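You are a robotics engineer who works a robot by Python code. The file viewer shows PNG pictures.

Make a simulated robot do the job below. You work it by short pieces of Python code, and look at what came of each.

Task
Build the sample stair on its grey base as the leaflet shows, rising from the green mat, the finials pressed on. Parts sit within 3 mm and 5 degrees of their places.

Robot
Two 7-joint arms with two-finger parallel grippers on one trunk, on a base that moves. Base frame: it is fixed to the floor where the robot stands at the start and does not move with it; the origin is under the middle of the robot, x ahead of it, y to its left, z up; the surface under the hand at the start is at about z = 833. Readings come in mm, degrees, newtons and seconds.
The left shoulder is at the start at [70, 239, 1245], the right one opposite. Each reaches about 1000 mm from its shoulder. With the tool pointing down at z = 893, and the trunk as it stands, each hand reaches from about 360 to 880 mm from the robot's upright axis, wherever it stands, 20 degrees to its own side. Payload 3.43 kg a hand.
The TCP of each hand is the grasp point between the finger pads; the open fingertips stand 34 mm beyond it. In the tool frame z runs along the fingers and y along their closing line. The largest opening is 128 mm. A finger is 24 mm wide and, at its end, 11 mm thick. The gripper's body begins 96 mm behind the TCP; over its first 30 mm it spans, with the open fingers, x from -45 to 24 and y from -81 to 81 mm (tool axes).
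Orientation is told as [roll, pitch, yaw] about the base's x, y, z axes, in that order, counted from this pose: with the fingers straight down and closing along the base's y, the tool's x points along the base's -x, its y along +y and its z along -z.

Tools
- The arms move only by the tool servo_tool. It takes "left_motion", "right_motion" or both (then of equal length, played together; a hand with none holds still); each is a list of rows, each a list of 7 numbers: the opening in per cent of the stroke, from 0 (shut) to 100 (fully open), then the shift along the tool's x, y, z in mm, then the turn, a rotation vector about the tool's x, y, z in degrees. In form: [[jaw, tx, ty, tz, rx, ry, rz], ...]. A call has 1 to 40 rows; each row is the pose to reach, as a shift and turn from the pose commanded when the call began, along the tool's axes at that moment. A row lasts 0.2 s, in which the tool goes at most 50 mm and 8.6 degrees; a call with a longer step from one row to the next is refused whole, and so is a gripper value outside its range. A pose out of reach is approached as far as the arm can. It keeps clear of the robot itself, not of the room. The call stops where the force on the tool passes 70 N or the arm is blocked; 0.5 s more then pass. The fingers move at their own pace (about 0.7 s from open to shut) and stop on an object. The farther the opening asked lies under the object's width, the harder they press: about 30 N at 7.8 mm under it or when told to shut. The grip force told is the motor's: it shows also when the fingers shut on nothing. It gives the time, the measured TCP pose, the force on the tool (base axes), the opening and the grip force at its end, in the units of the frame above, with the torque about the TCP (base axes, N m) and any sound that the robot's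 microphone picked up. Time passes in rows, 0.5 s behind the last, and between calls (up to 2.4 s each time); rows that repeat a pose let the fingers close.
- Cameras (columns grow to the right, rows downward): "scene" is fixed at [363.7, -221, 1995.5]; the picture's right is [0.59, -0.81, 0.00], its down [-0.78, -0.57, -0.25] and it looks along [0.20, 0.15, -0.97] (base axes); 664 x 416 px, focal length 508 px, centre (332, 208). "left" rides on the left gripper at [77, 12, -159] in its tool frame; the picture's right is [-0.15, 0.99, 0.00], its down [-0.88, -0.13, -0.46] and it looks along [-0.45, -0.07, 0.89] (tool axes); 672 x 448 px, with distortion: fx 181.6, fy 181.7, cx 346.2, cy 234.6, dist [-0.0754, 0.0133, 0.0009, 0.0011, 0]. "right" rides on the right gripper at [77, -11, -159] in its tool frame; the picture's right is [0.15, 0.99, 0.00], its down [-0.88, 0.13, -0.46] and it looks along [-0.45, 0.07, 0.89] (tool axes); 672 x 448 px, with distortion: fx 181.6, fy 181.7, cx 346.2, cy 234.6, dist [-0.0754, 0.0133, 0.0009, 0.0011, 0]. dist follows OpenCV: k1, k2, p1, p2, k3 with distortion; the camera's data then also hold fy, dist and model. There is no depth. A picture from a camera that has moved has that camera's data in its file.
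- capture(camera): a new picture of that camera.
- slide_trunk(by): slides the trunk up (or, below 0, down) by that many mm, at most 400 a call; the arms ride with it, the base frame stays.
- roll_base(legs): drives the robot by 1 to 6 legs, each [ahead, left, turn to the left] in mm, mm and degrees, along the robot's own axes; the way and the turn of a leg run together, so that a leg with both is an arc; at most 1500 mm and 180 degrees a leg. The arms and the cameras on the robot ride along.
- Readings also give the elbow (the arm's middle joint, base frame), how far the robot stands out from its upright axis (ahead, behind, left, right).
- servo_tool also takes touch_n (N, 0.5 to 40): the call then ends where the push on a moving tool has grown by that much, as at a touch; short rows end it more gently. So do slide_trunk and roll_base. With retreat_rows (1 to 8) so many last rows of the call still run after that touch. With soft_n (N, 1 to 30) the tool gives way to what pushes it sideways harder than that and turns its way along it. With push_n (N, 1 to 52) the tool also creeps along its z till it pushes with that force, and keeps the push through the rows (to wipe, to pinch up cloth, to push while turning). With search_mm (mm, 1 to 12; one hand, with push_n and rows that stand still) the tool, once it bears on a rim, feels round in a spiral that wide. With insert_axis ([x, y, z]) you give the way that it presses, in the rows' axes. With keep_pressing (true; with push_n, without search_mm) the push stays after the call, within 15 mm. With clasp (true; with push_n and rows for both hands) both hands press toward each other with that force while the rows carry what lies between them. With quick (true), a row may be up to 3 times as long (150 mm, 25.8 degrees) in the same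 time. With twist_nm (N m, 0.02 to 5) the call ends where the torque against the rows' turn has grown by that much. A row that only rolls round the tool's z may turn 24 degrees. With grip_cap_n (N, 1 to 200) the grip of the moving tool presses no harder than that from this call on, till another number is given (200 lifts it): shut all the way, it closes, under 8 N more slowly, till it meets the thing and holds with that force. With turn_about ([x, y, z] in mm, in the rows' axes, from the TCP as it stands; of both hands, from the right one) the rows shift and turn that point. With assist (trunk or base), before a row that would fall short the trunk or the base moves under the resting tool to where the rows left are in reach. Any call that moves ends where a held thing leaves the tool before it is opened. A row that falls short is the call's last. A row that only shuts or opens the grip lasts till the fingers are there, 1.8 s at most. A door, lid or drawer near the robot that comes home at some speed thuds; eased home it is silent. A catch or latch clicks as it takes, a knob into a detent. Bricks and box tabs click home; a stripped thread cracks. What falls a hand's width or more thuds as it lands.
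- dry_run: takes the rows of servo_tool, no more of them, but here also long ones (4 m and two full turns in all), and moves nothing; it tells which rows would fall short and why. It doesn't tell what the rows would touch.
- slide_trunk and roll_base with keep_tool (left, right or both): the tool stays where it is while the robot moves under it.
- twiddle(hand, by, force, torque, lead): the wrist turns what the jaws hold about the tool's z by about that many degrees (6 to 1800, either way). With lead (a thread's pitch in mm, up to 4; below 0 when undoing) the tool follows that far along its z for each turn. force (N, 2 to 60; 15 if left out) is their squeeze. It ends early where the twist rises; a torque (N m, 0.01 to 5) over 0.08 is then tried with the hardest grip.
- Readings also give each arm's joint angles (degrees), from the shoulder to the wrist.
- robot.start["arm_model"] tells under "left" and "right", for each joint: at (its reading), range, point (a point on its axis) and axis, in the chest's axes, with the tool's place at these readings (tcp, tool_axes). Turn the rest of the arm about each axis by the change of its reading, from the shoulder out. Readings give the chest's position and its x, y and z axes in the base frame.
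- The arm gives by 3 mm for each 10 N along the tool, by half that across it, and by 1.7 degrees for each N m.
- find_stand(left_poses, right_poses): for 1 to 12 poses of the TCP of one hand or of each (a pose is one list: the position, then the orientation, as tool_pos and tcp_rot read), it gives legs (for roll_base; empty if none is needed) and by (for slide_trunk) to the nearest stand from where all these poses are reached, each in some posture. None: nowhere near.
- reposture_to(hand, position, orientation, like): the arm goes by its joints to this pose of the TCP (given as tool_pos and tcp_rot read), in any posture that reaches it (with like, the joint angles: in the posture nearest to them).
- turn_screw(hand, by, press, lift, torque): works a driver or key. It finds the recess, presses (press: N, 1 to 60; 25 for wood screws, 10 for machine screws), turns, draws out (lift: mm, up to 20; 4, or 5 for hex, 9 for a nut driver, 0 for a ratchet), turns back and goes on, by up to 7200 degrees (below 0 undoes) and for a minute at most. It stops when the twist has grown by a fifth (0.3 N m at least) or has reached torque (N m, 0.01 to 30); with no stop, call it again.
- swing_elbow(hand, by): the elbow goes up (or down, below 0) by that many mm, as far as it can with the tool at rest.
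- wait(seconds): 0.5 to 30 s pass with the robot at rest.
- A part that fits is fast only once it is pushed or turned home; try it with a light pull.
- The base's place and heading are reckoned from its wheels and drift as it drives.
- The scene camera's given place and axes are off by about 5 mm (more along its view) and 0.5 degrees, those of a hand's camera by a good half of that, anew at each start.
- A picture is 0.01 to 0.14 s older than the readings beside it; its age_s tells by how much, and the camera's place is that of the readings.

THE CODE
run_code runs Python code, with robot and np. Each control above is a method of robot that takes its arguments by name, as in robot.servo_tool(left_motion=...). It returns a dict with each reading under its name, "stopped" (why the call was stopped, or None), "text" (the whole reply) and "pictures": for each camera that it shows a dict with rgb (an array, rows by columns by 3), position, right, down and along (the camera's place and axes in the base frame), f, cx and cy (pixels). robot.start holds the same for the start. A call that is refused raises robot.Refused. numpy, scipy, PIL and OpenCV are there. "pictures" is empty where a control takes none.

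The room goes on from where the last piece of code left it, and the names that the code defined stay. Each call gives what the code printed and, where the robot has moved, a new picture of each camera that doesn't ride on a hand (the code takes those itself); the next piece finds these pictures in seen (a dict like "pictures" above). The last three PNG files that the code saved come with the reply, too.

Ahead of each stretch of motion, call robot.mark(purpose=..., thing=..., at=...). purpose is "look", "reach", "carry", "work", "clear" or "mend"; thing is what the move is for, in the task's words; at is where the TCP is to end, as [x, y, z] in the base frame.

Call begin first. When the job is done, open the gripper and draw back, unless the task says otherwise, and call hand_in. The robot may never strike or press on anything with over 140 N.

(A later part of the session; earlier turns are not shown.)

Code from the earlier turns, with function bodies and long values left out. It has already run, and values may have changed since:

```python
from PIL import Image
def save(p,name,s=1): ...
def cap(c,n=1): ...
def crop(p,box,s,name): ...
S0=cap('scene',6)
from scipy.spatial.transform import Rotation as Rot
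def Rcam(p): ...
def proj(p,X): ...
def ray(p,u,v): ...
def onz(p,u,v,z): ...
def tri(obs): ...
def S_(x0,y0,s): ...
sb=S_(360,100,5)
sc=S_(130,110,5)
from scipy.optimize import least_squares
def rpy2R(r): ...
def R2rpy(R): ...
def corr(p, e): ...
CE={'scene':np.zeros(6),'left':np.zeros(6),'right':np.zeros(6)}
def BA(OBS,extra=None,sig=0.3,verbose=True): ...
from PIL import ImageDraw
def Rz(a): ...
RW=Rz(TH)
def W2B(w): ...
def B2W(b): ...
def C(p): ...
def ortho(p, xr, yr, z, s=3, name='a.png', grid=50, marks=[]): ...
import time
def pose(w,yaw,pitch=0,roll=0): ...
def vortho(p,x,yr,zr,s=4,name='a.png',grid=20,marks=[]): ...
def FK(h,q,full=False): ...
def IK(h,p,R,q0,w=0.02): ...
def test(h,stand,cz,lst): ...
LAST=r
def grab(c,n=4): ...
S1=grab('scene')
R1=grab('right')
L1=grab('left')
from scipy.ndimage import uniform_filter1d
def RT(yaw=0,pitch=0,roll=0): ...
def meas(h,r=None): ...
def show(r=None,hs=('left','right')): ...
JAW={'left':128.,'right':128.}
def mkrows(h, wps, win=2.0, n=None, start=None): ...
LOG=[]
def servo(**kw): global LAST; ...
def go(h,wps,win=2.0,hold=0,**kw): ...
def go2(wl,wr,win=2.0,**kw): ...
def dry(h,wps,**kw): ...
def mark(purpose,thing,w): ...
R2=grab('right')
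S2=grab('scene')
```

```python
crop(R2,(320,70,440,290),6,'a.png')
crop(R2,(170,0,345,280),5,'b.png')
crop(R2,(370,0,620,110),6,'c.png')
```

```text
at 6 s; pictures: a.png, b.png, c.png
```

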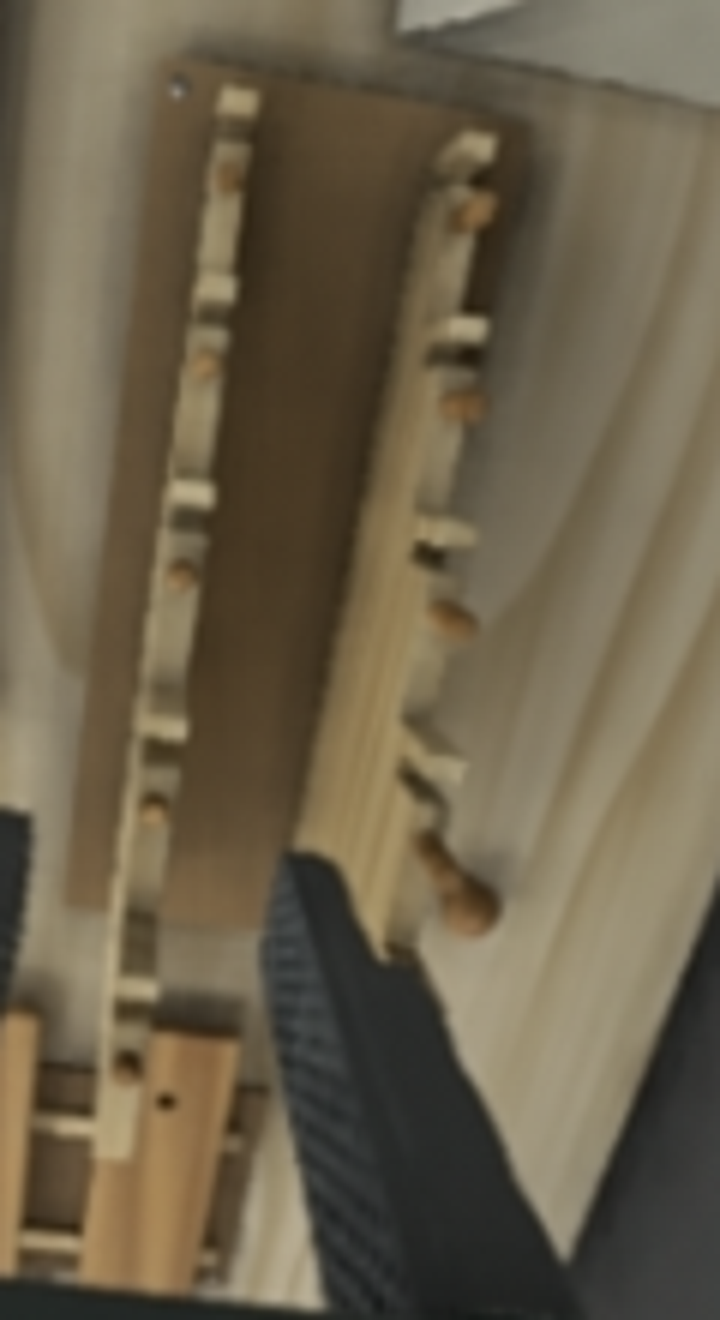

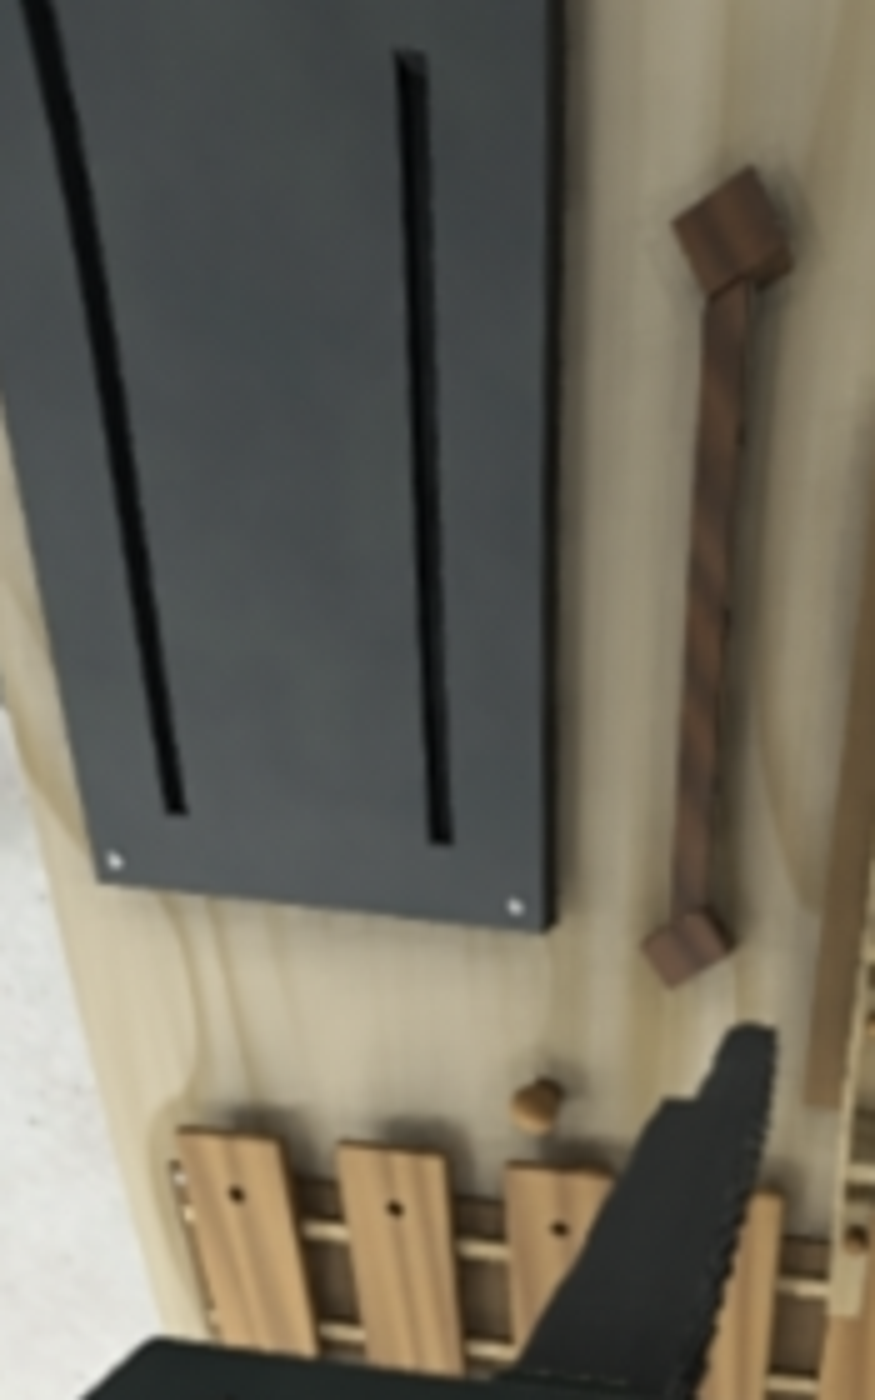

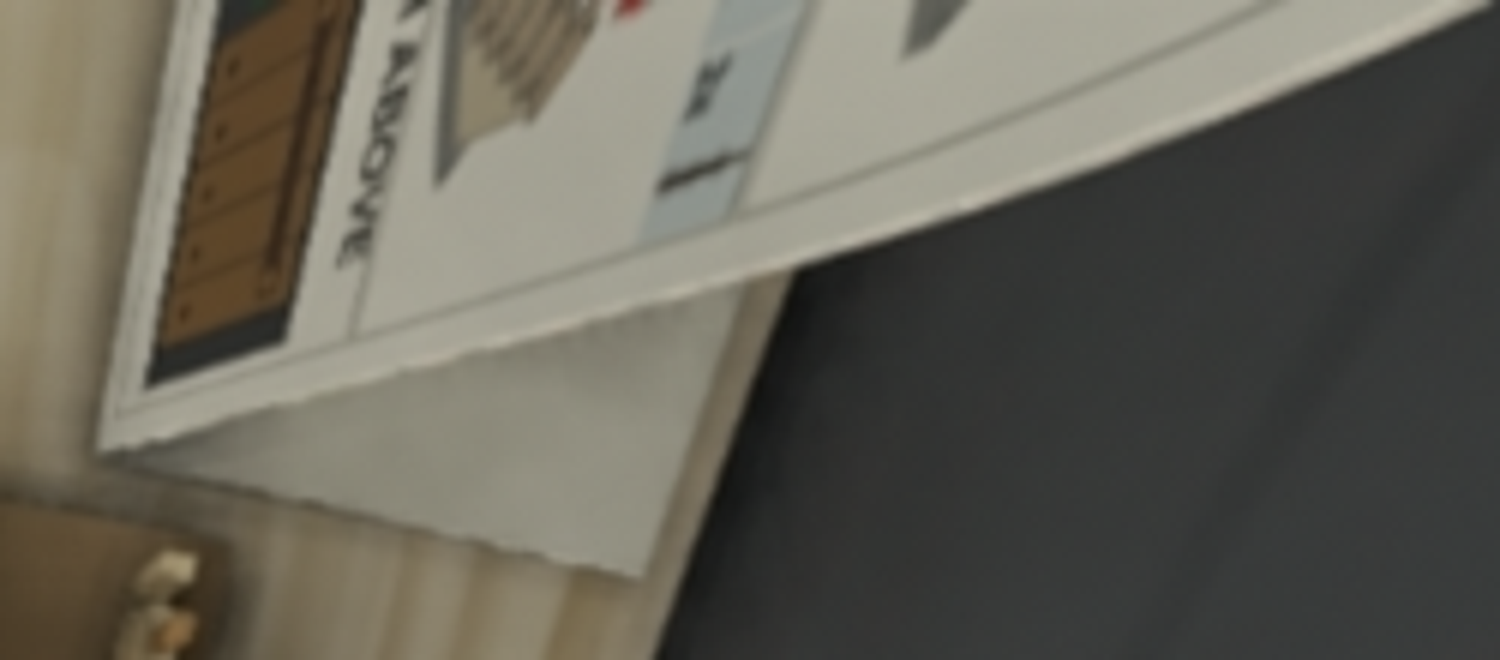

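```python
from scipy.ndimage import map_coordinates
def gray(p,ch=None):
    g=p['rgb'].astype(float)
    return g.mean(2) if ch is None else g@np.array(ch,float)
def CC(p):
    q=corr(p,CE[p['cam']])
    return corr(q,p['dp']) if 'dp' in p else q
C=CC
def PW(p,w): return proj(CC(p),W2B(w))
def edge(p,A,B,inside,sign,n=12,w=2.5,ch=None,mn=6,t0=0.08,t1=0.92):
    # sign>0: brighter toward 'inside' point direction
    g=gray(p,ch); out=[]; A=np.array(A,float); B=np.array(B,float); H,Wd=g.shape
    for t in np.linspace(t0,t1,n):
        X=A+t*(B-A); uv=PW(p,X); d=PW(p,X+(B-A)*1e-3)-uv; d/=np.linalg.norm(d)+1e-12; nn=np.array([-d[1],d[0]])
        if not(4<uv[0]<Wd-4 and 4<uv[1]<H-4): continue
        if (PW(p,X+np.array(inside,float))-uv)@nn<0: nn=-nn
        s=np.arange(-w-1,w+1.01,0.1); prof=0
        for o in (-1,0,1):
            q=uv+o*d+s[:,None]*nn-0.5; prof=prof+map_coordinates(g,[q[:,1],q[:,0]],order=3 if False else 1)/3
        gr=sign*(prof[10:]-prof[:-10]); ss=s[5:-5]; i=np.argmax(gr)
        if gr[i]<mn or i<3 or i>len(gr)-4: continue
        m=(np.abs(ss-ss[i])<1.3); ww=np.clip(gr[m]-0.4*gr[i],0,None)
        out.append(uv+nn*(ww@ss[m]/ww.sum()))
    return np.array(out).reshape(-1,2)
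def blob(p,uv,r=3.5,sign=-1,ch=None):
    g=gray(p,ch); uv=np.array(uv,float)
    for it in range(4):
        x0,y0=int(uv[0]-r-3),int(uv[1]-r-3); n=int(2*r+7)
        if x0<0 or y0<0 or x0+n>g.shape[1] or y0+n>g.shape[0]: return None,0
        sub=g[y0:y0+n,x0:x0+n]*sign; yy,xx=np.mgrid[y0:y0+n,x0:x0+n]+.5; dd=np.hypot(xx-uv[0],yy-uv[1])
        bg=np.median(sub[(dd>r)&(dd<r+2)]); pk=sub[dd<=r].max()-bg
        ww=np.clip(sub-bg-0.3*pk,0,None)*(dd<=r)
        if ww.sum()<=0: return None,0
        uv=np.array([(ww*xx).sum(),(ww*yy).sum()])/ww.sum()
    return uv,pk
def overlay(p,pts,box,s,name,segs=[],uvs=[]):
    im=Image.fromarray(p['rgb']).crop(box); im=im.resize((int(im.width*s),int(im.height*s)),Image.BICUBIC); d=ImageDraw.Draw(im)
    for w in pts:
        u,v=(PW(p,w)-box[:2])*s; d.line([(u-4,v),(u+4,v)],fill='magenta'); d.line([(u,v-4),(u,v+4)],fill='magenta')
    for A,B in segs:
        q=(PW(p,np.linspace(A,B,12))-box[:2])*s; d.line([tuple(x) for x in q],fill='cyan')
    for uv in uvs:
        u,v=(np.array(uv)-box[:2])*s; d.ellipse([u-1.5,v-1.5,u+1.5,v+1.5],fill='yellow')
    if name: im.save(name)
    return im
# first a point fit
s1=S_(250,130,4.5); r1=S_(130,60,4.5); l1=S_(20,100,4); r2=S_(170,0,5); r2a=S_(320,70,6)
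O={
'b_nl':[(S0,*sc(688,793)),(R1,*r1(1482,312)),(L1,*l1(897,175))],
'b_nr':[(S0,*sc(1363,1069)),(R1,*r1(785,182)),(L1,*l1(462,274)),(R2,*r2(114,860))],
'b_fl':[(S0,*s1(222,294)),(R1,*r1(1352,680)),(L1,*l1(993,460))],
'b_fr':[(S0,*s1(811,524)),(R1,*r1(765,594)),(L1,*l1(607,520)),(R2,*r2(516,906))],
'r_nl':[(S0,*sc(74,581)),(L1,*l1(1406,56))],
'h_far':[(S0,*sc(162,155)),(L1,*l1(1514,392))],
'st_nl':[(S0,*sb(51,302)),(R2,*r2a(178,88))],
't1L':[(S0,*s1(1037,947)),(R1,*r1(407,208)),(L1,*l1(290,356)),(R2,*r2(237,1194))],
't1R':[(S0,*s1(1276,1044)),(R1,*r1(150,180)),(L1,*l1(144,380))],
't2L':[(S0,*s1(1085,777)),(R1,*r1(433,411)),(L1,*l1(380,466)),(R2,*r2(395,1209))],
't2R':[(S0,*s1(1319,869)),(R1,*r1(201,386)),(L1,*l1(253,488))],
't3L':[(S0,*sb(714,831)),(R1,*r1(454,588)),(L1,*l1(453,566)),(R2,*r2(560,1228))],
't3R':[(S0,*sb(971,930)),(R1,*r1(240,561)),(L1,*l1(337,582))],
't4L':[(S0,*sb(770,653)),(R1,*r1(474,737)),(L1,*l1(516,653))],
't4R':[(S0,*sb(1024,749)),(R1,*r1(276,712))],
't5L':[(S0,*sb(825,483)),(L1,*l1(575,729)),(R2,*r2a(166,1101))],
't5R':[(S0,*sb(1074,575)),(R1,*r1(308,838)),(L1,*l1(471,739))],
'gf_r':[(R1,*r1(811,548)),(R2,*r2(454,844))],
'newel1':[(S0,*sc(214,74)),(L1,*l1(1434,506))],
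'newel2':[(S0,*sc(314,114)),(L1,*l1(1338,519))],
}
E,X=BA(O,verbose=False); print(E); CE.update(E)
for k in O: print(k,B2W(X[k]),np.array([proj(CC(p),X[k])-[u,v] for p,u,v in O[k]]).ravel())
```

```text
{'scene': array([-1.13,  0.59,  6.51, -0.26, -0.34, -0.29]), 'left': array([ 1.07,  2.56, -0.86, -0.09, -0.07, -0.3 ]), 'right': array([ 0.47,  0.24,  2.84, -0.28,  0.26,  0.03])}
b_nl [ 383.51 -105.17  844.79] [-0.03  0.05  0.01 -0.03  0.01  0.09]
b_nr [ 384.86 -428.64  844.2 ] [-0.08 -0.29 -0.14 -0.08 -0.08 -0.26  0.13 -0.03]
b_fl [ 568.82 -104.16  843.66] [ 0.05  0.02  0.04 -0.03  0.03  0.04]
b_fr [ 570.18 -427.87  843.43] [ 0.01 -0.23 -0.21 -0.01  0.15 -0.15 -0.17 -0.02]
r_nl [366.97 201.74 834.32] [-0.06  0.05 -0.03  0.06]
h_far [570.81 257.09 839.97] [ 0.   -0.01 -0.   -0.01]
st_nl [ 713.39 -226.51  839.07] [ 0.06  0.07  0.04 -0.05]
t1L [ 414.63 -598.12  844.35] [ 0.01  0.18  0.1   0.15 -0.06  0.04 -0.04  0.01]
t1R [ 415.38 -717.68  844.44] [ 0.04 -0.07  0.01 -0.09  0.02  0.03]
t2L [ 500.82 -595.16  843.53] [ 0.04  0.21  0.18  0.09 -0.14  0.12  0.07 -0.04]
t2R [ 501.65 -713.57  844.92] [ 0.04  0.03  0.09 -0.01 -0.04  0.05]
t3L [ 588.96 -594.45  843.63] [-0.   -0.18  0.03 -0.1  -0.03 -0.14  0.02  0.1 ]
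t3R [ 588.96 -713.71  844.38] [-0.04  0.04 -0.06 -0.01  0.05  0.08]
t4L [ 676.32 -593.29  844.9 ] [-0.07 -0.03 -0.12  0.02  0.04 -0.05]
t4R [ 677.56 -713.7   843.53] [ 0.   -0.08 -0.02 -0.09]
t5L [ 764.43 -593.88  843.17] [ 0.06 -0.03  0.02  0.04 -0.07 -0.07]
t5R [ 763.96 -712.6   844.66] [-0.06  0.19 -0.07  0.13  0.13  0.12]
gf_r [ 543.04 -404.64  842.57] [ 0.21  0.01 -0.02  0.2 ]
newel1 [576.11 180.05 990.05] [0.02 0.16 0.08 0.12]
newel2 [575.83 132.47 991.21] [-0.   -0.09 -0.04 -0.08]
at 6 s; pictures: none, as the robot has not moved
```

```python
def T(*obs):
    X,e=tri([(CC(p),u,v) for p,u,v in obs]); return B2W(X),np.array(e).ravel()
for a,b in zip([(133,262),(251,271),(378,283),(514,296),(662,307)],[(229,176),(205,365),(181,573),(153,808),(126,1066)]):
    print('near',*T((S0,*sb(*a)),(R2,*r2a(*b))))
for a,b in zip([(190,112),(308,115),(437,120),(578,125),(730,130)],[(484,208),(476,408),(468,626)]):
    print('far',*T((S0,*sb(*a)),(R2,*r2a(*b))))
print('top rear corners',*T((S0,*sb(722,352)),(R2,*r2a(96,1158))),*T((S0,*sb(735,327)),(R2,*r2a(130,1162))))
def TW(h,t,r=None):
    p,R=meas(h,r); return p+np.asarray(t,float)@R.T
def fingers(h,r=None):
    w=(r or LAST)[h+'_gripper_width']/2; segs=[]
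    for s in (-1,1):
        c=[TW(h,t,r) for t in [(12,s*w,34),(-12,s*w,34),(-12,s*w,-60),(12,s*w,-60),(12,s*(w+11),34)]]
        segs+=[(c[0],c[1]),(c[1],c[2]),(c[0],c[3]),(c[0],c[4])]
    return segs
overlay(R2,[],(290,180,420,300),8,'a.png',segs=fingers('right'))
```

```text
near [ 731.59 -256.6   879.96] [-0.2 -0.2 -0.2  0.3]
near [ 731.58 -308.94  919.72] [-0. -0. -0.  0.]
near [ 732.06 -360.76  956.25] [-0.2 -0.  -0.   0.3]
near [ 732.22 -412.97  993.32] [-0.1  0.   0.   0.1]
near [ 733.03 -464.66 1032.18] [-0.  0.  0.  0.]
far [ 802.36 -256.34  899.94] [-0. -0. -0.  0.]
far [ 804.14 -308.01  935.08] [ 0.3  0.2  0.3 -0.5]
far [ 804.   -359.59  975.16] [ 0.2  0.  -0.  -0.3]
top rear corners [ 727.98 -494.57 1026.89] [ 0.8 -0.5 -0.7 -0.9] [ 737.83 -494.9  1028.36] [ 0.1 -0.1 -0.1 -0.1]
at 6 s; pictures: a.png
```

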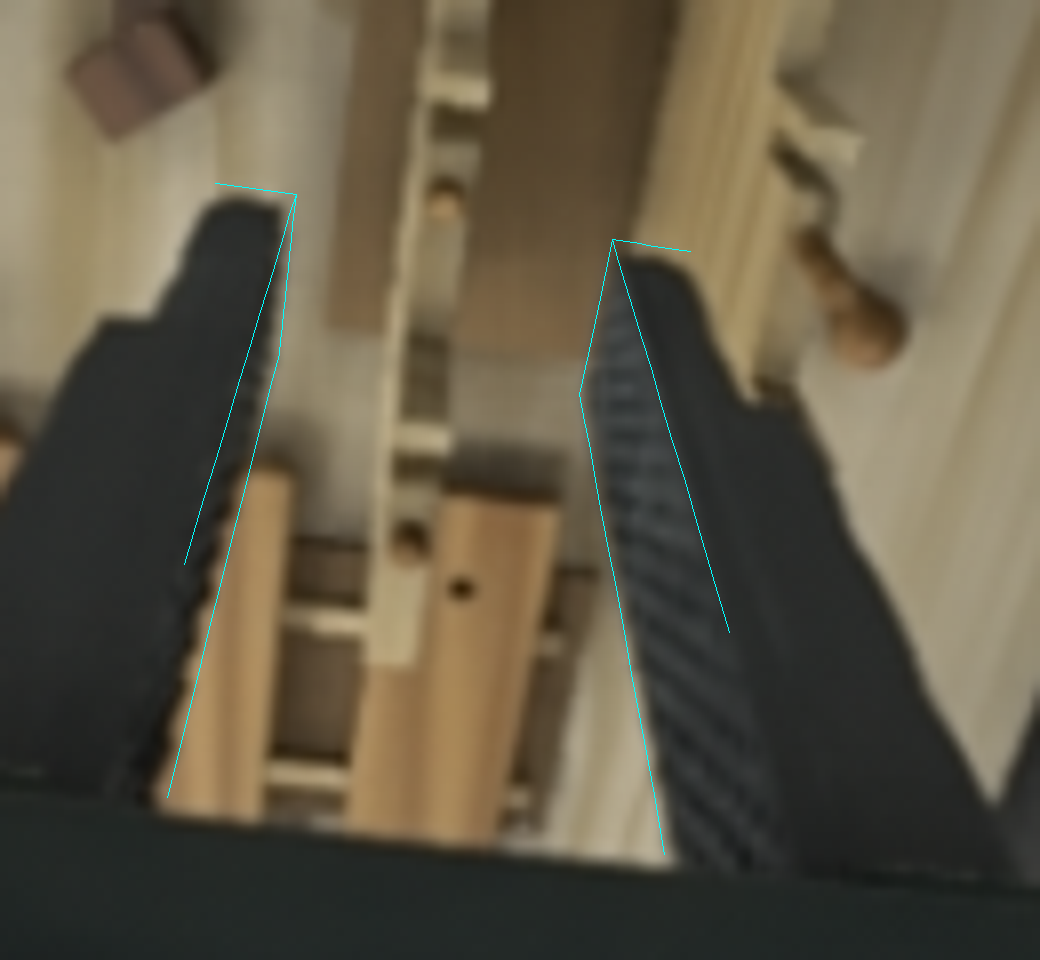

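```python
go('right',[([732.4,-403,1040],RT(-89.75),34,40),([732.4,-403,968],None,28,35)])
R3=grab('right'); save(R3,'a.png',2)
overlay(R3,[],(250,60,450,300),5,'b.png',segs=fingers('right'))
```

```text
right W [ 732.91 -403.52  966.  ] [ -0.2   0.  -89.8] F [-0.87  0.22 -0.6 ] T [0.   0.02 0.01] w 27.8 g 0.1 q [ 101.   22. -118.   74.  -73.   70.  -44.]
stopped: None | t 7.7 | chest z 1244.8
  > right joints allow a turn about the tool's z of: [220.0, -130.0]
at 8 s; pictures: scene, a.png, b.png
```

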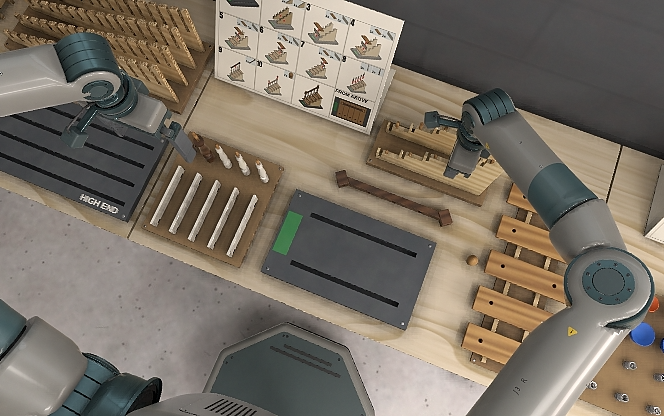

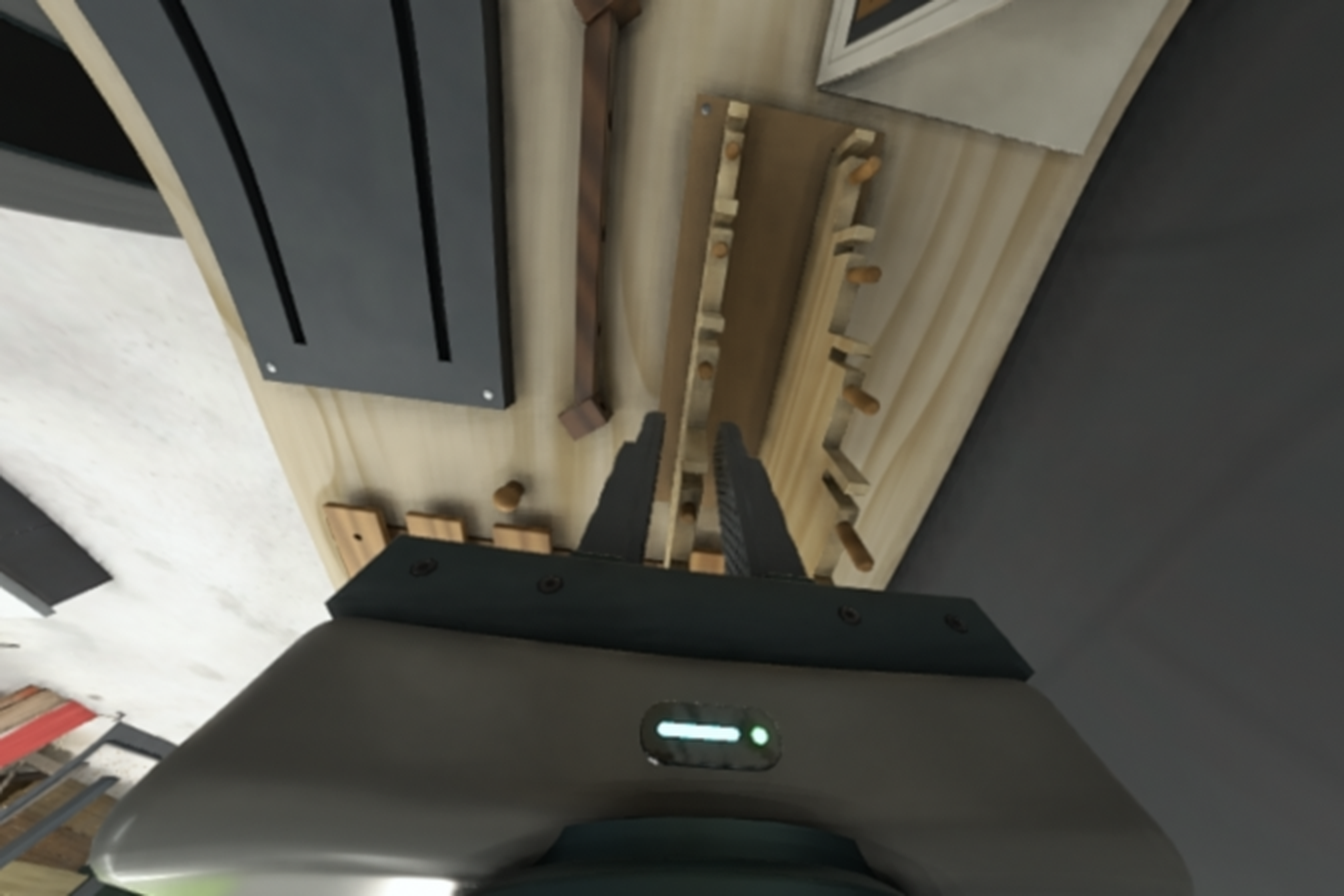

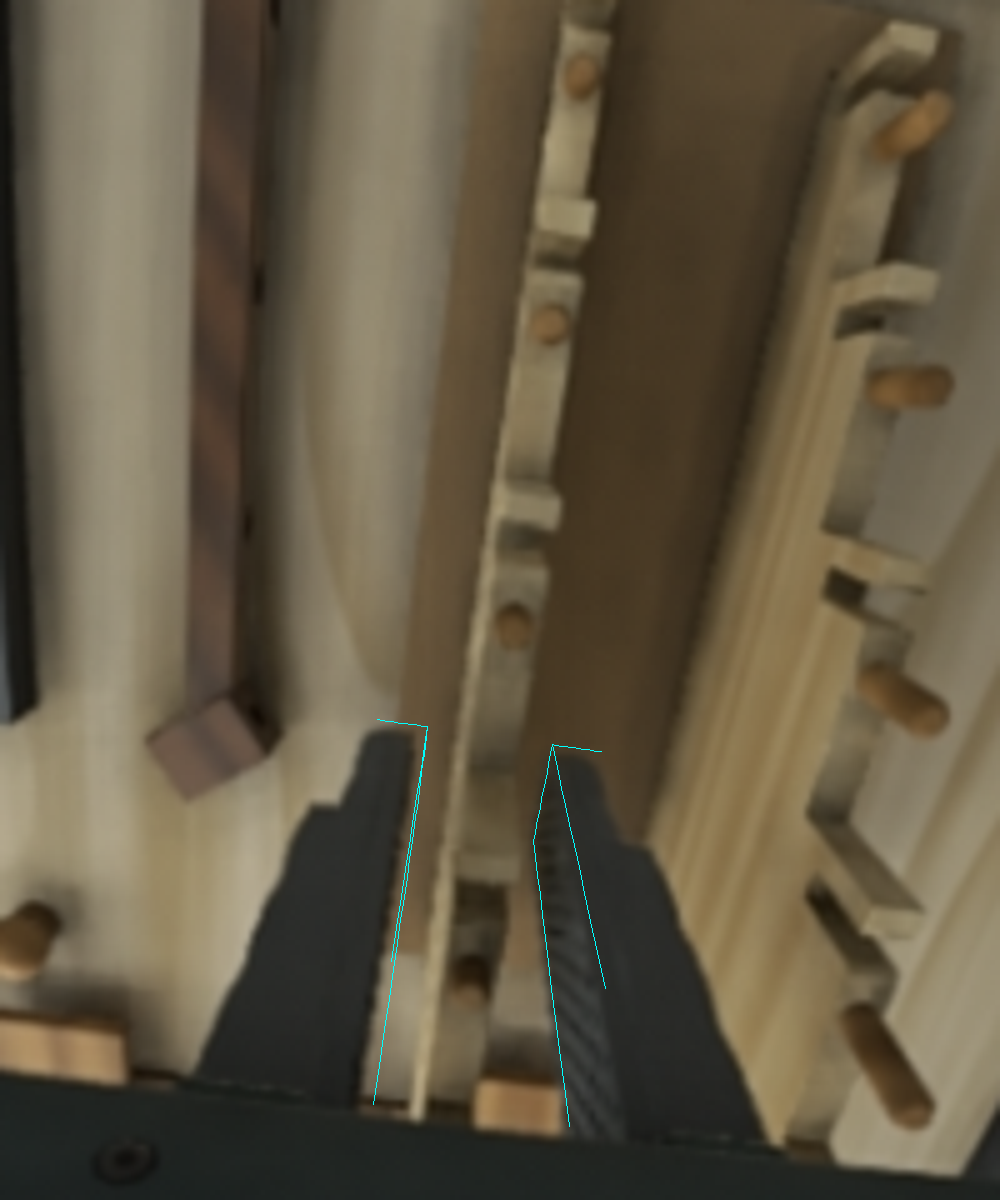

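```python
def grip(h,mm,**kw):
    r=servo(**{h+'_motion':[[mm/1.28,0,0,0,0,0,0]]},**kw); show(r,(h,)); return r
grip('right',0)
R4=grab('right'); R4r=LAST
overlay(R4,[],(250,30,450,300),5,'b.png',segs=fingers('right'))
```

```text
right W [ 733.18 -402.86  965.4 ] [ -0.1   0.  -89.8] F [1.14 0.85 0.4 ] T [-0.02 -0.15  0.04] w 9.6 g 29.5 q [ 101.   22. -118.   74.  -73.   70.  -44.]
stopped: None | t 8.4 | chest z 1244.8
  > right joints allow a turn about the tool's z of: [220.0, -130.0]
at 8 s; pictures: scene, b.png
```

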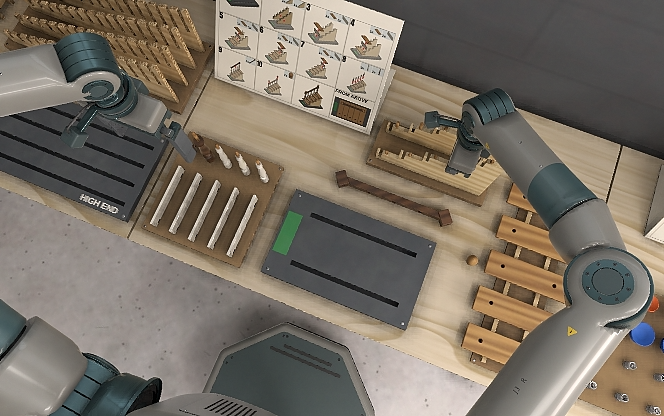

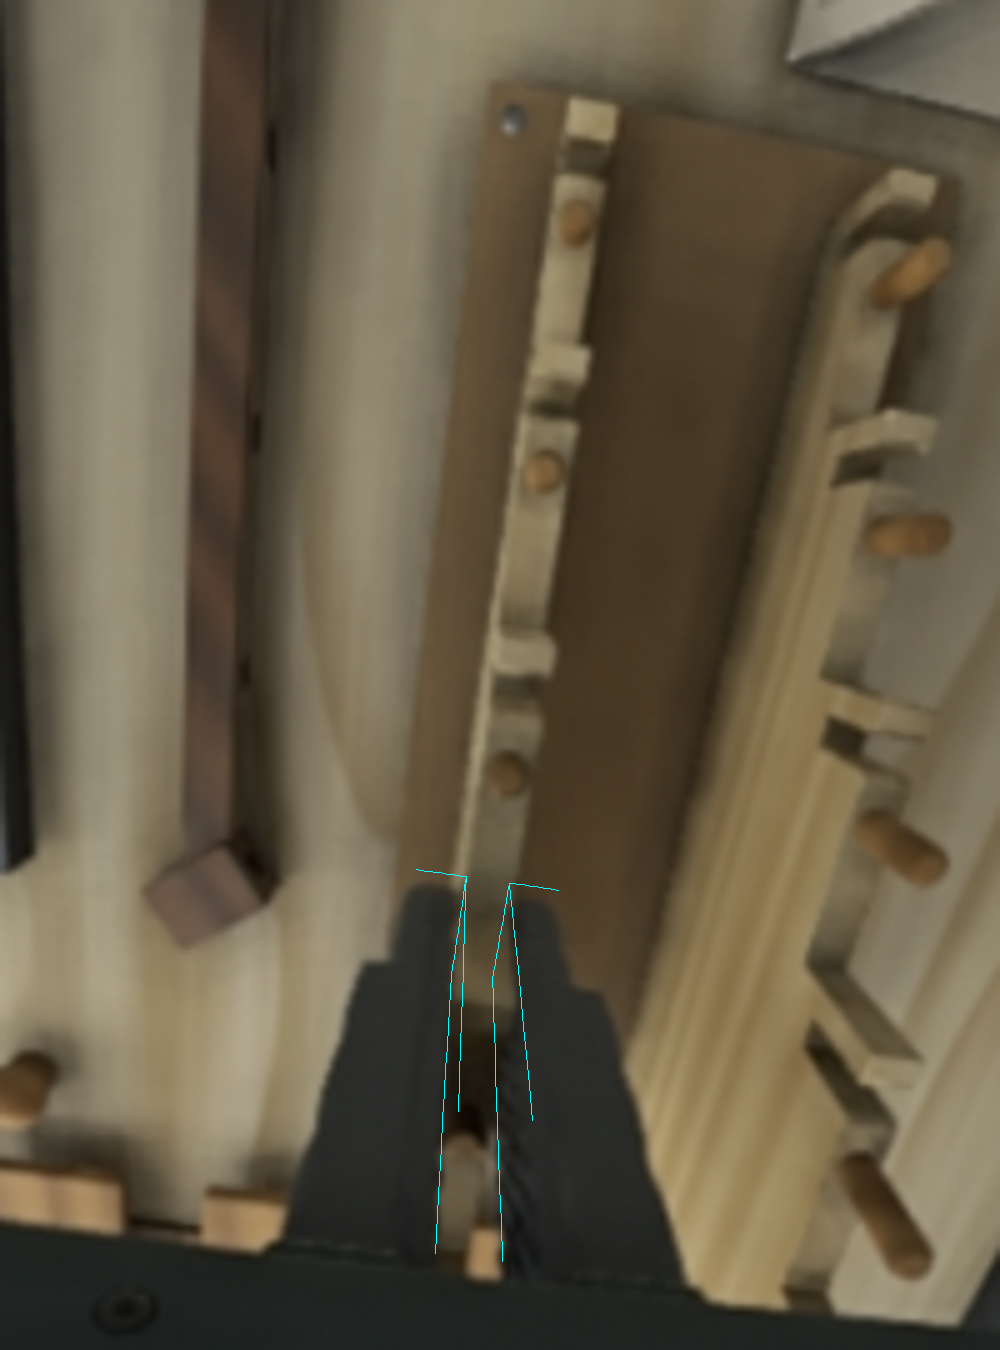

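```python
mark('carry','near stringer (short dowels)',[418.5,-315,968])
p,R=meas('right')
go('right',[(p+[0,0,32],None,0,14),(p+[-25,6,58],None,0,30),([450,-323,1022],None,0,42),([418.5,-315,1002],RT(-89.75),0,25)])
R5=grab('right'); R5r=LAST; S5=grab('scene'); save(R5,'a.png',2)
```

```text
right W [ 418.73 -317.42 1003.9 ] [ -0.2  -0.1 -89.8] F [-0.36  0.61 -1.  ] T [-0.03 -0.   -0.01] w 9.7 g 29.9 q [ 115.   22. -119.  134.  -85.   60.   15.]
stopped: None | t 11.5 | chest z 1245.0
  > right joints allow a turn about the tool's z of: [160.0, -180.0]
at 12 s; pictures: scene, a.png
```

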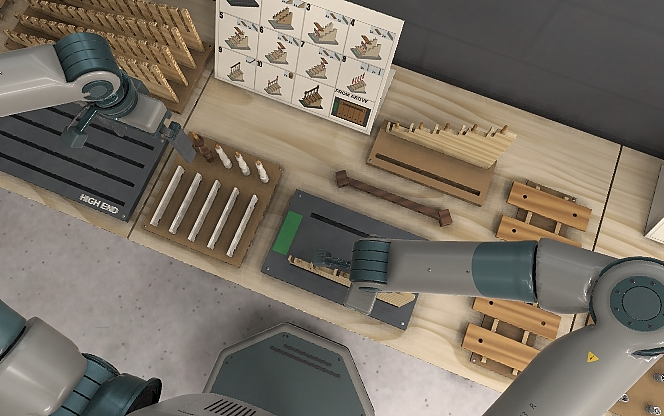

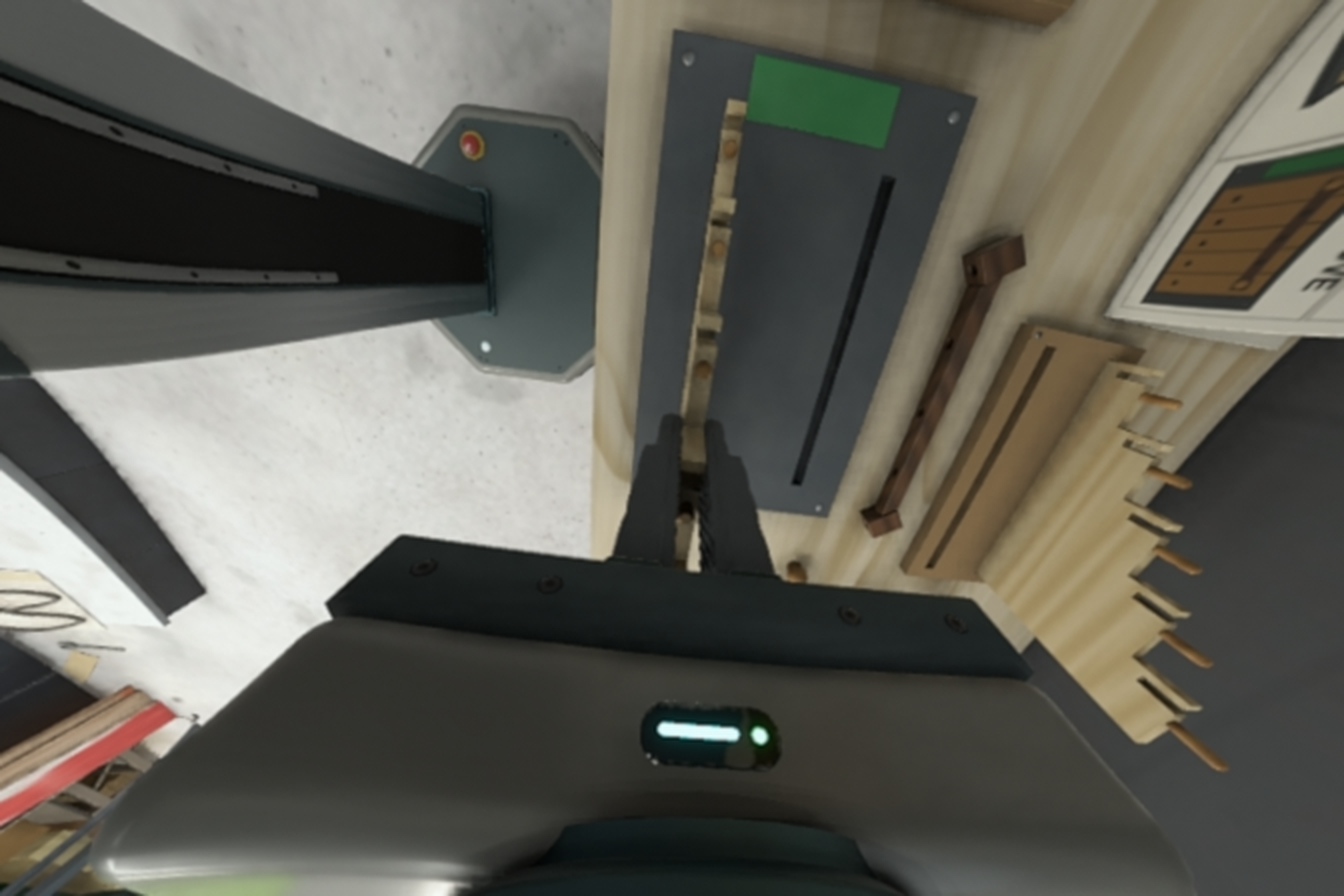

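```python
BM=dict(x0=477.,y0=-277.,z0=843.,yaw=0.25,s=60.,w=5.5,gl=130.,mw=50.,m0=145.,m1=180.,bw=105.,b0=184.,b1=-162.)
def bm(m,x,y,z=0): return np.array([m['x0'],m['y0'],m['z0']])+Rz(m['yaw'])@np.array([x,y,z],float)
def bsegs(m):
    S={}
    for nm,sx in (('n',-1),('f',1)):
        c=sx*m['s']; w=m['w']; l=m['gl']
        S['g'+nm+'a']=(bm(m,c-w,l),bm(m,c-w,-l),(1,0,0),-1); S['g'+nm+'b']=(bm(m,c+w,l),bm(m,c+w,-l),(-1,0,0),-1)
        S['g'+nm+'0']=(bm(m,c-w,l),bm(m,c+w,l),(0,-1,0),-1); S['g'+nm+'1']=(bm(m,c-w,-l),bm(m,c+w,-l),(0,1,0),-1)
        S['m'+nm]=(bm(m,sx*m['mw'],m['m0']),bm(m,sx*m['mw'],m['m1']),(-sx,0,0),1)
        S['b'+nm]=(bm(m,sx*m['bw'],m['b0']),bm(m,sx*m['bw'],m['b1']),(-sx,0,0),-1)
    S['m0']=(bm(m,-m['mw'],m['m0']),bm(m,m['mw'],m['m0']),(0,1,0),1); S['m1']=(bm(m,-m['mw'],m['m1']),bm(m,m['mw'],m['m1']),(0,-1,0),1)
    S['b0']=(bm(m,-m['bw'],m['b0']),bm(m,m['bw'],m['b0']),(0,-1,0),-1); S['b1']=(bm(m,-m['bw'],m['b1']),bm(m,m['bw'],m['b1']),(0,1,0),-1)
    return S
EDG={}
def base_edges(p,w=2.5,skip=()):
    out={}; cw=B2W(CC(p)['position'])
    for k,(A,B,ins,sg) in bsegs(BM).items():
        if k in skip: continue
        if k[0]=='b' and (cw-A)@np.array(ins)<0: continue
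        if k[0]=='m': uv=edge(p,A,B,ins,sg,n=6,w=w,ch=(-.5,1,-.5),mn=8,t0=.15,t1=.85)
        elif k[0]=='g' and k[2] in '01': uv=edge(p,A,B,ins,sg,n=2,w=w,mn=6,t0=.45,t1=.55)
        else: uv=edge(p,A,B,ins,sg,n=10,w=w,mn=25 if k[0]=='b' else 8)
        if len(uv): out[k]=uv
    p['edges']=out; return out
def camray(p,uv):
    q=dict(p); q['right'],q['down'],q['along']=np.eye(3)
    return np.array([ray(q,u,v) for u,v in uv])
def BA2(pics,O,verbose=True,sp=0.7,sr=0.12):
    cams=['scene','left','right']; keys=list(BM); names=list(O)
    hp=[p for p in pics if p['cam']!='scene']
    for k in names:
        for p,u,v in O[k]:
            if p['cam']!='scene' and not any(p is q for q in hp): hp.append(p)
    rays={id(p):{k:camray(p,uv) for k,uv in p.get('edges',{}).items()} for p in pics}
    X0=np.array([tri([(CC(p),u,v) for p,u,v in O[k]])[0] for k in names]).reshape(-1,3)
    x0=np.r_[CE['scene'],CE['left'],CE['right'],[BM[k] for k in keys],np.ravel([p.get('dp',np.zeros(6)) for p in hp]),X0.ravel()]
    nb=18+len(keys); nh=nb+6*len(hp)
    def res(x,det=False):
        E={c:x[6*i:6*i+6] for i,c in enumerate(cams)}; m=dict(zip(keys,x[18:nb])); dps={id(p):x[nb+6*i:nb+6*i+6] for i,p in enumerate(hp)}; X=x[nh:].reshape(-1,3)
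        cache={}
        def cam(p):
            if id(p) not in cache:
                q=corr(p,E[p['cam']]); cache[id(p)]=corr(q,dps[id(p)]) if id(p) in dps else q
            return cache[id(p)]
        S=bsegs(m); r=[]; D=[]
        for p in pics:
            q=cam(p); Rc=Rcam(q); dd={}
            for k,ry in rays[id(p)].items():
                n=np.cross(W2B(S[k][0])-q['position'],W2B(S[k][1])-q['position']); n/=np.linalg.norm(n)
                e=(ry@Rc@n)*p['f']; r+=list(e/0.45); dd[k]=round(float(np.median(e)),2)
            D.append(dd)
        for k,Xk in zip(names,X):
            for p,u,v in O[k]: r+=list((proj(cam(p),Xk)-[u,v])/0.25)
        r+=list(E['scene']/[5,5,9,.5,.5,.5])+list(E['left']/[2.5,2.5,4,.3,.3,.3])+list(E['right']/[2.5,2.5,4,.3,.3,.3])
        for v in dps.values(): r+=list(v/[sp,sp,sp,sr,sr,sr])
        r+=list((x[18:nb]-x0[18:nb])/30)
        return (E,m,dps,X,D) if det else np.array(r)
    s=least_squares(res,x0,loss='soft_l1',f_scale=1.5,x_scale='jac',max_nfev=30)
    E,m,dps,X,D=res(s.x,True); CE.update(E); BM.update(m)
    for p in hp: p['dp']=dps[id(p)]
    if verbose:
        print(E); print({k:round(float(v),2) for k,v in m.items()})
        for p in hp: print(p['cam'],B2W(p['position']),'dp',p['dp'])
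        if verbose>1:
            for d in D: print(d)
    return {k:B2W(x) for k,x in zip(names,X)}
PICS=[S2,R1,L1,R2,R3,R5]
for p in PICS: base_edges(p,3.5,skip=('gna','gnb','gn0','gn1') if p is R5 else ())
t=time.time(); XW=BA2(PICS,O); print(time.time()-t)
for p in PICS: base_edges(p,2,skip=('gna','gnb','gn0','gn1') if p is R5 else ())
XW=BA2(PICS,O,2)
overlay(R5,[],(300,0,520,280),5,'a.png',segs=[s[:2] for s in bsegs(BM).values()],uvs=np.vstack(list(R5['edges'].values())))
```

```text
{'scene': array([-2.09, -0.74,  5.56, -0.34, -0.29, -0.29]), 'left': array([ 0.64,  2.53, -1.76, -0.06, -0.07, -0.27]), 'right': array([ 0.26, -0.88,  2.5 , -0.37,  0.19,  0.  ])}
{'x0': 476.99, 'y0': -276.25, 'z0': 844.3, 'yaw': 0.29, 's': 59.82, 'w': 5.27, 'gl': 129.63, 'mw': 50.06, 'm0': 144.47, 'm1': 179.89, 'bw': 104.47, 'b0': 184.0, 'b1': -164.11}
right [ 449.6  -337.71 1269.5 ] dp [ 0.04 -0.26  0.23  0.01 -0.02 -0.04]
left [ 419.28  138.07 1311.5 ] dp [ 0.05  0.17 -0.05 -0.01 -0.01 -0.04]
right [ 718.76 -328.97 1257.5 ] dp [-0.05  0.25  0.16 -0.09  0.03  0.  ]
right [ 720.2  -326.14 1125.5 ] dp [ 0.08 -0.13  0.03  0.03  0.01  0.02]
right [ 407.21 -241.47 1161.8 ] dp [-0.05  0.07 -0.35  0.    0.    0.01]
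22.534721612930298
{'scene': array([-2.1 , -0.75,  5.58, -0.34, -0.29, -0.29]), 'left': array([ 0.69,  2.51, -1.79, -0.06, -0.07, -0.27]), 'right': array([ 0.25, -0.89,  2.47, -0.37,  0.19,  0.  ])}
{'x0': 476.97, 'y0': -276.23, 'z0': 844.3, 'yaw': 0.29, 's': 59.84, 'w': 5.26, 'gl': 129.62, 'mw': 50.04, 'm0': 144.48, 'm1': 179.88, 'bw': 104.45, 'b0': 184.0, 'b1': -164.11}
right [ 449.6  -337.71 1269.5 ] dp [ 0.04 -0.26  0.21  0.01 -0.02 -0.04]
left [ 419.28  138.07 1311.5 ] dp [ 0.05  0.17 -0.05 -0.01 -0.01 -0.04]
right [ 718.76 -328.97 1257.5 ] dp [-0.07  0.25  0.15 -0.1   0.03  0.01]
right [ 720.2  -326.14 1125.5 ] dp [ 0.09 -0.13  0.02  0.03  0.01  0.02]
right [ 407.21 -241.47 1161.8 ] dp [-0.04  0.07 -0.33  0.    0.    0.01]
{'gna': 0.12, 'gnb': -0.12, 'gn0': 0.4, 'gn1': 0.2, 'mn': 0.02, 'gfa': 0.12, 'gfb': 0.0, 'gf0': 0.31, 'gf1': 0.14, 'mf': -0.01, 'bf': -0.02, 'm0': 0.08, 'm1': 0.13, 'b1': 0.05}
{'gna': 0.01, 'gnb': 0.01, 'gn0': -0.18, 'gn1': 0.01, 'mn': -0.01, 'bn': 0.05, 'gfa': -0.07, 'gfb': 0.07, 'gf0': -0.04, 'gf1': -0.15, 'mf': 0.08, 'm0': -0.12, 'm1': -0.23, 'b1': -0.08}
{'gna': 0.02, 'gnb': -0.08, 'gn0': -0.25, 'gn1': -0.09, 'mn': 0.06, 'bn': -0.08, 'gfa': 0.05, 'gfb': -0.11, 'gf0': -0.22, 'gf1': -0.08, 'mf': -0.07, 'bf': -0.12, 'm0': -0.01, 'm1': -0.02, 'b1': -0.09}
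{'gna': -0.05, 'gnb': 0.15, 'gn1': -0.03, 'bn': -0.01, 'gfa': -0.08, 'gfb': 0.03, 'gf0': -0.1, 'gf1': -0.04, 'b1': 0.03}
{'gna': -0.03, 'gnb': 0.04, 'gn1': 0.06, 'bn': -0.03, 'gfa': -0.04, 'gfb': 0.02, 'gf1': -0.1, 'b1': 0.03}
{'mn': -0.04, 'bn': -0.12, 'gfa': 0.01, 'gfb': 0.03, 'gf0': -0.07, 'gf1': -0.03, 'mf': 0.04, 'm0': 0.03, 'm1': 0.03, 'b1': -0.06}
at 12 s; pictures: a.png
```

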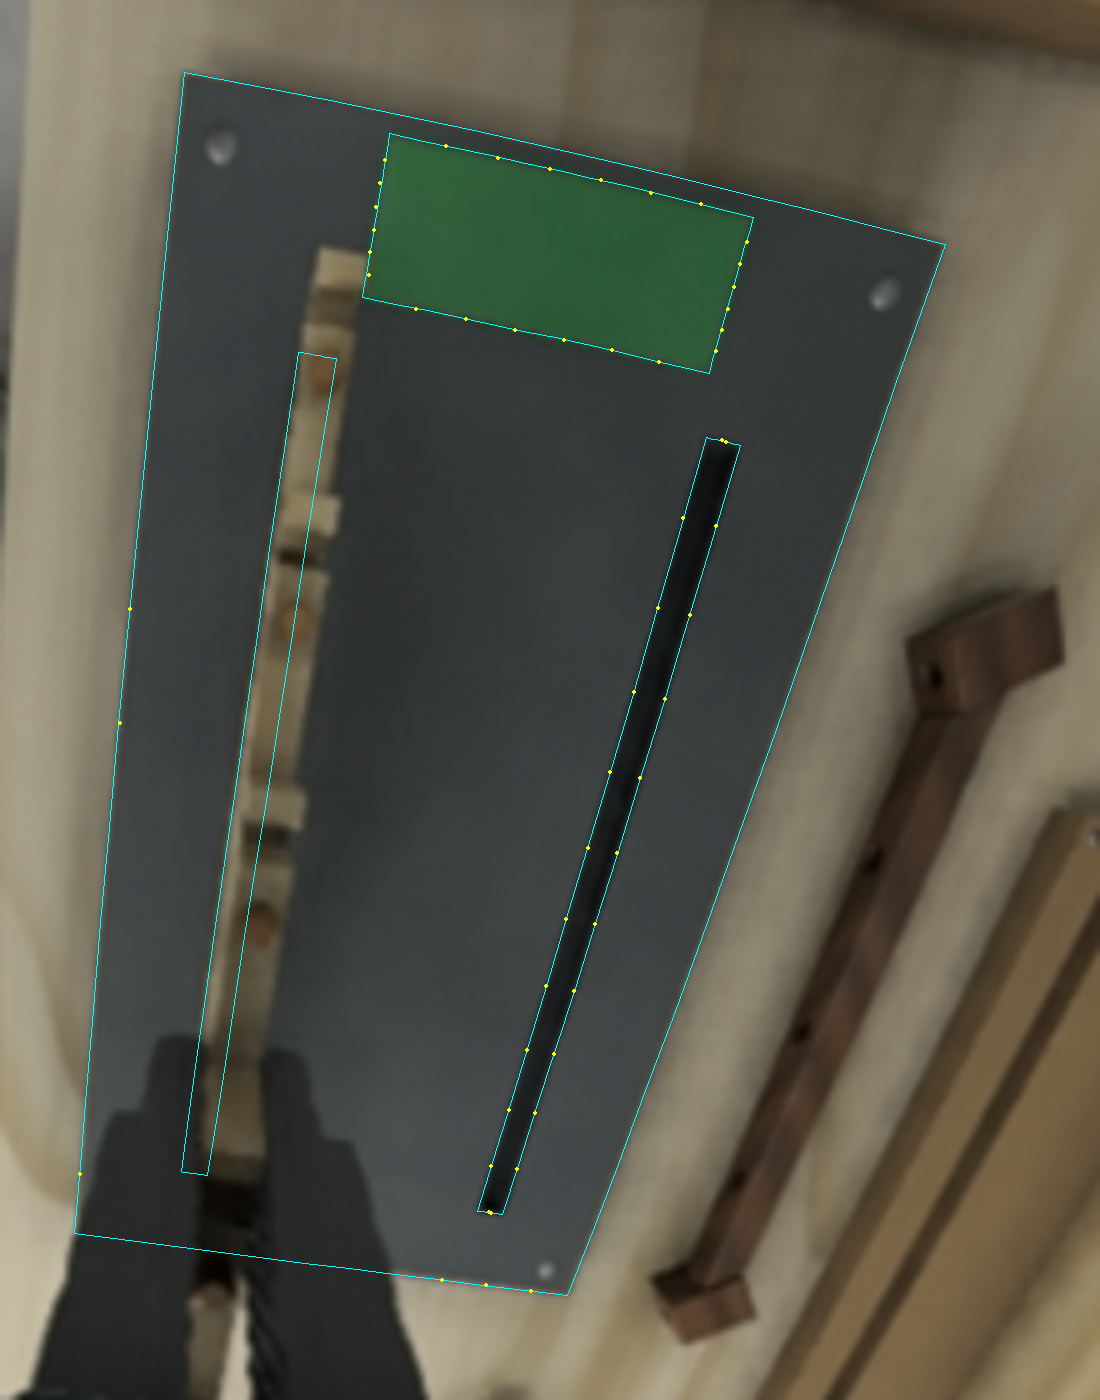

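```python
base_edges(S5,2); 
def PICfit(p,skip=(),w=2.5,sp=0.5,sr=0.1,verbose=True):
    for it in range(2):
        ed=base_edges(p,w if it==0 else 1.8,skip); rays={k:camray(p,uv) for k,uv in ed.items()}; S=bsegs(BM); q0=corr(p,CE[p['cam']])
        def res(x):
            q=corr(q0,x); r=[]
            for k,ry in rays.items():
                n=np.cross(W2B(S[k][0])-q['position'],W2B(S[k][1])-q['position']); n/=np.linalg.norm(n); r+=list((ry@Rcam(q)@n)*p['f']/0.4)
            return np.r_[r,x/[sp,sp,sp,sr,sr,sr]]
        s=least_squares(res,np.zeros(6),loss='cauchy'); p['dp']=s.x
    if verbose: print('dp',s.x,'n',len(s.fun)-6,'med',np.median(np.abs(s.fun[:-6]))*0.4 if len(s.fun)>6 else None)
r5=S_(300,0,5)
crop(R5,(440,140,630,400),6,'a.png')
a=vortho(R5,798,(-520,-210),(810,1080),4.5,'b.png')
crop(S5,(360,110,530,215),8,'c.png')
```

```text
at 12 s; pictures: a.png, b.png, c.png
```

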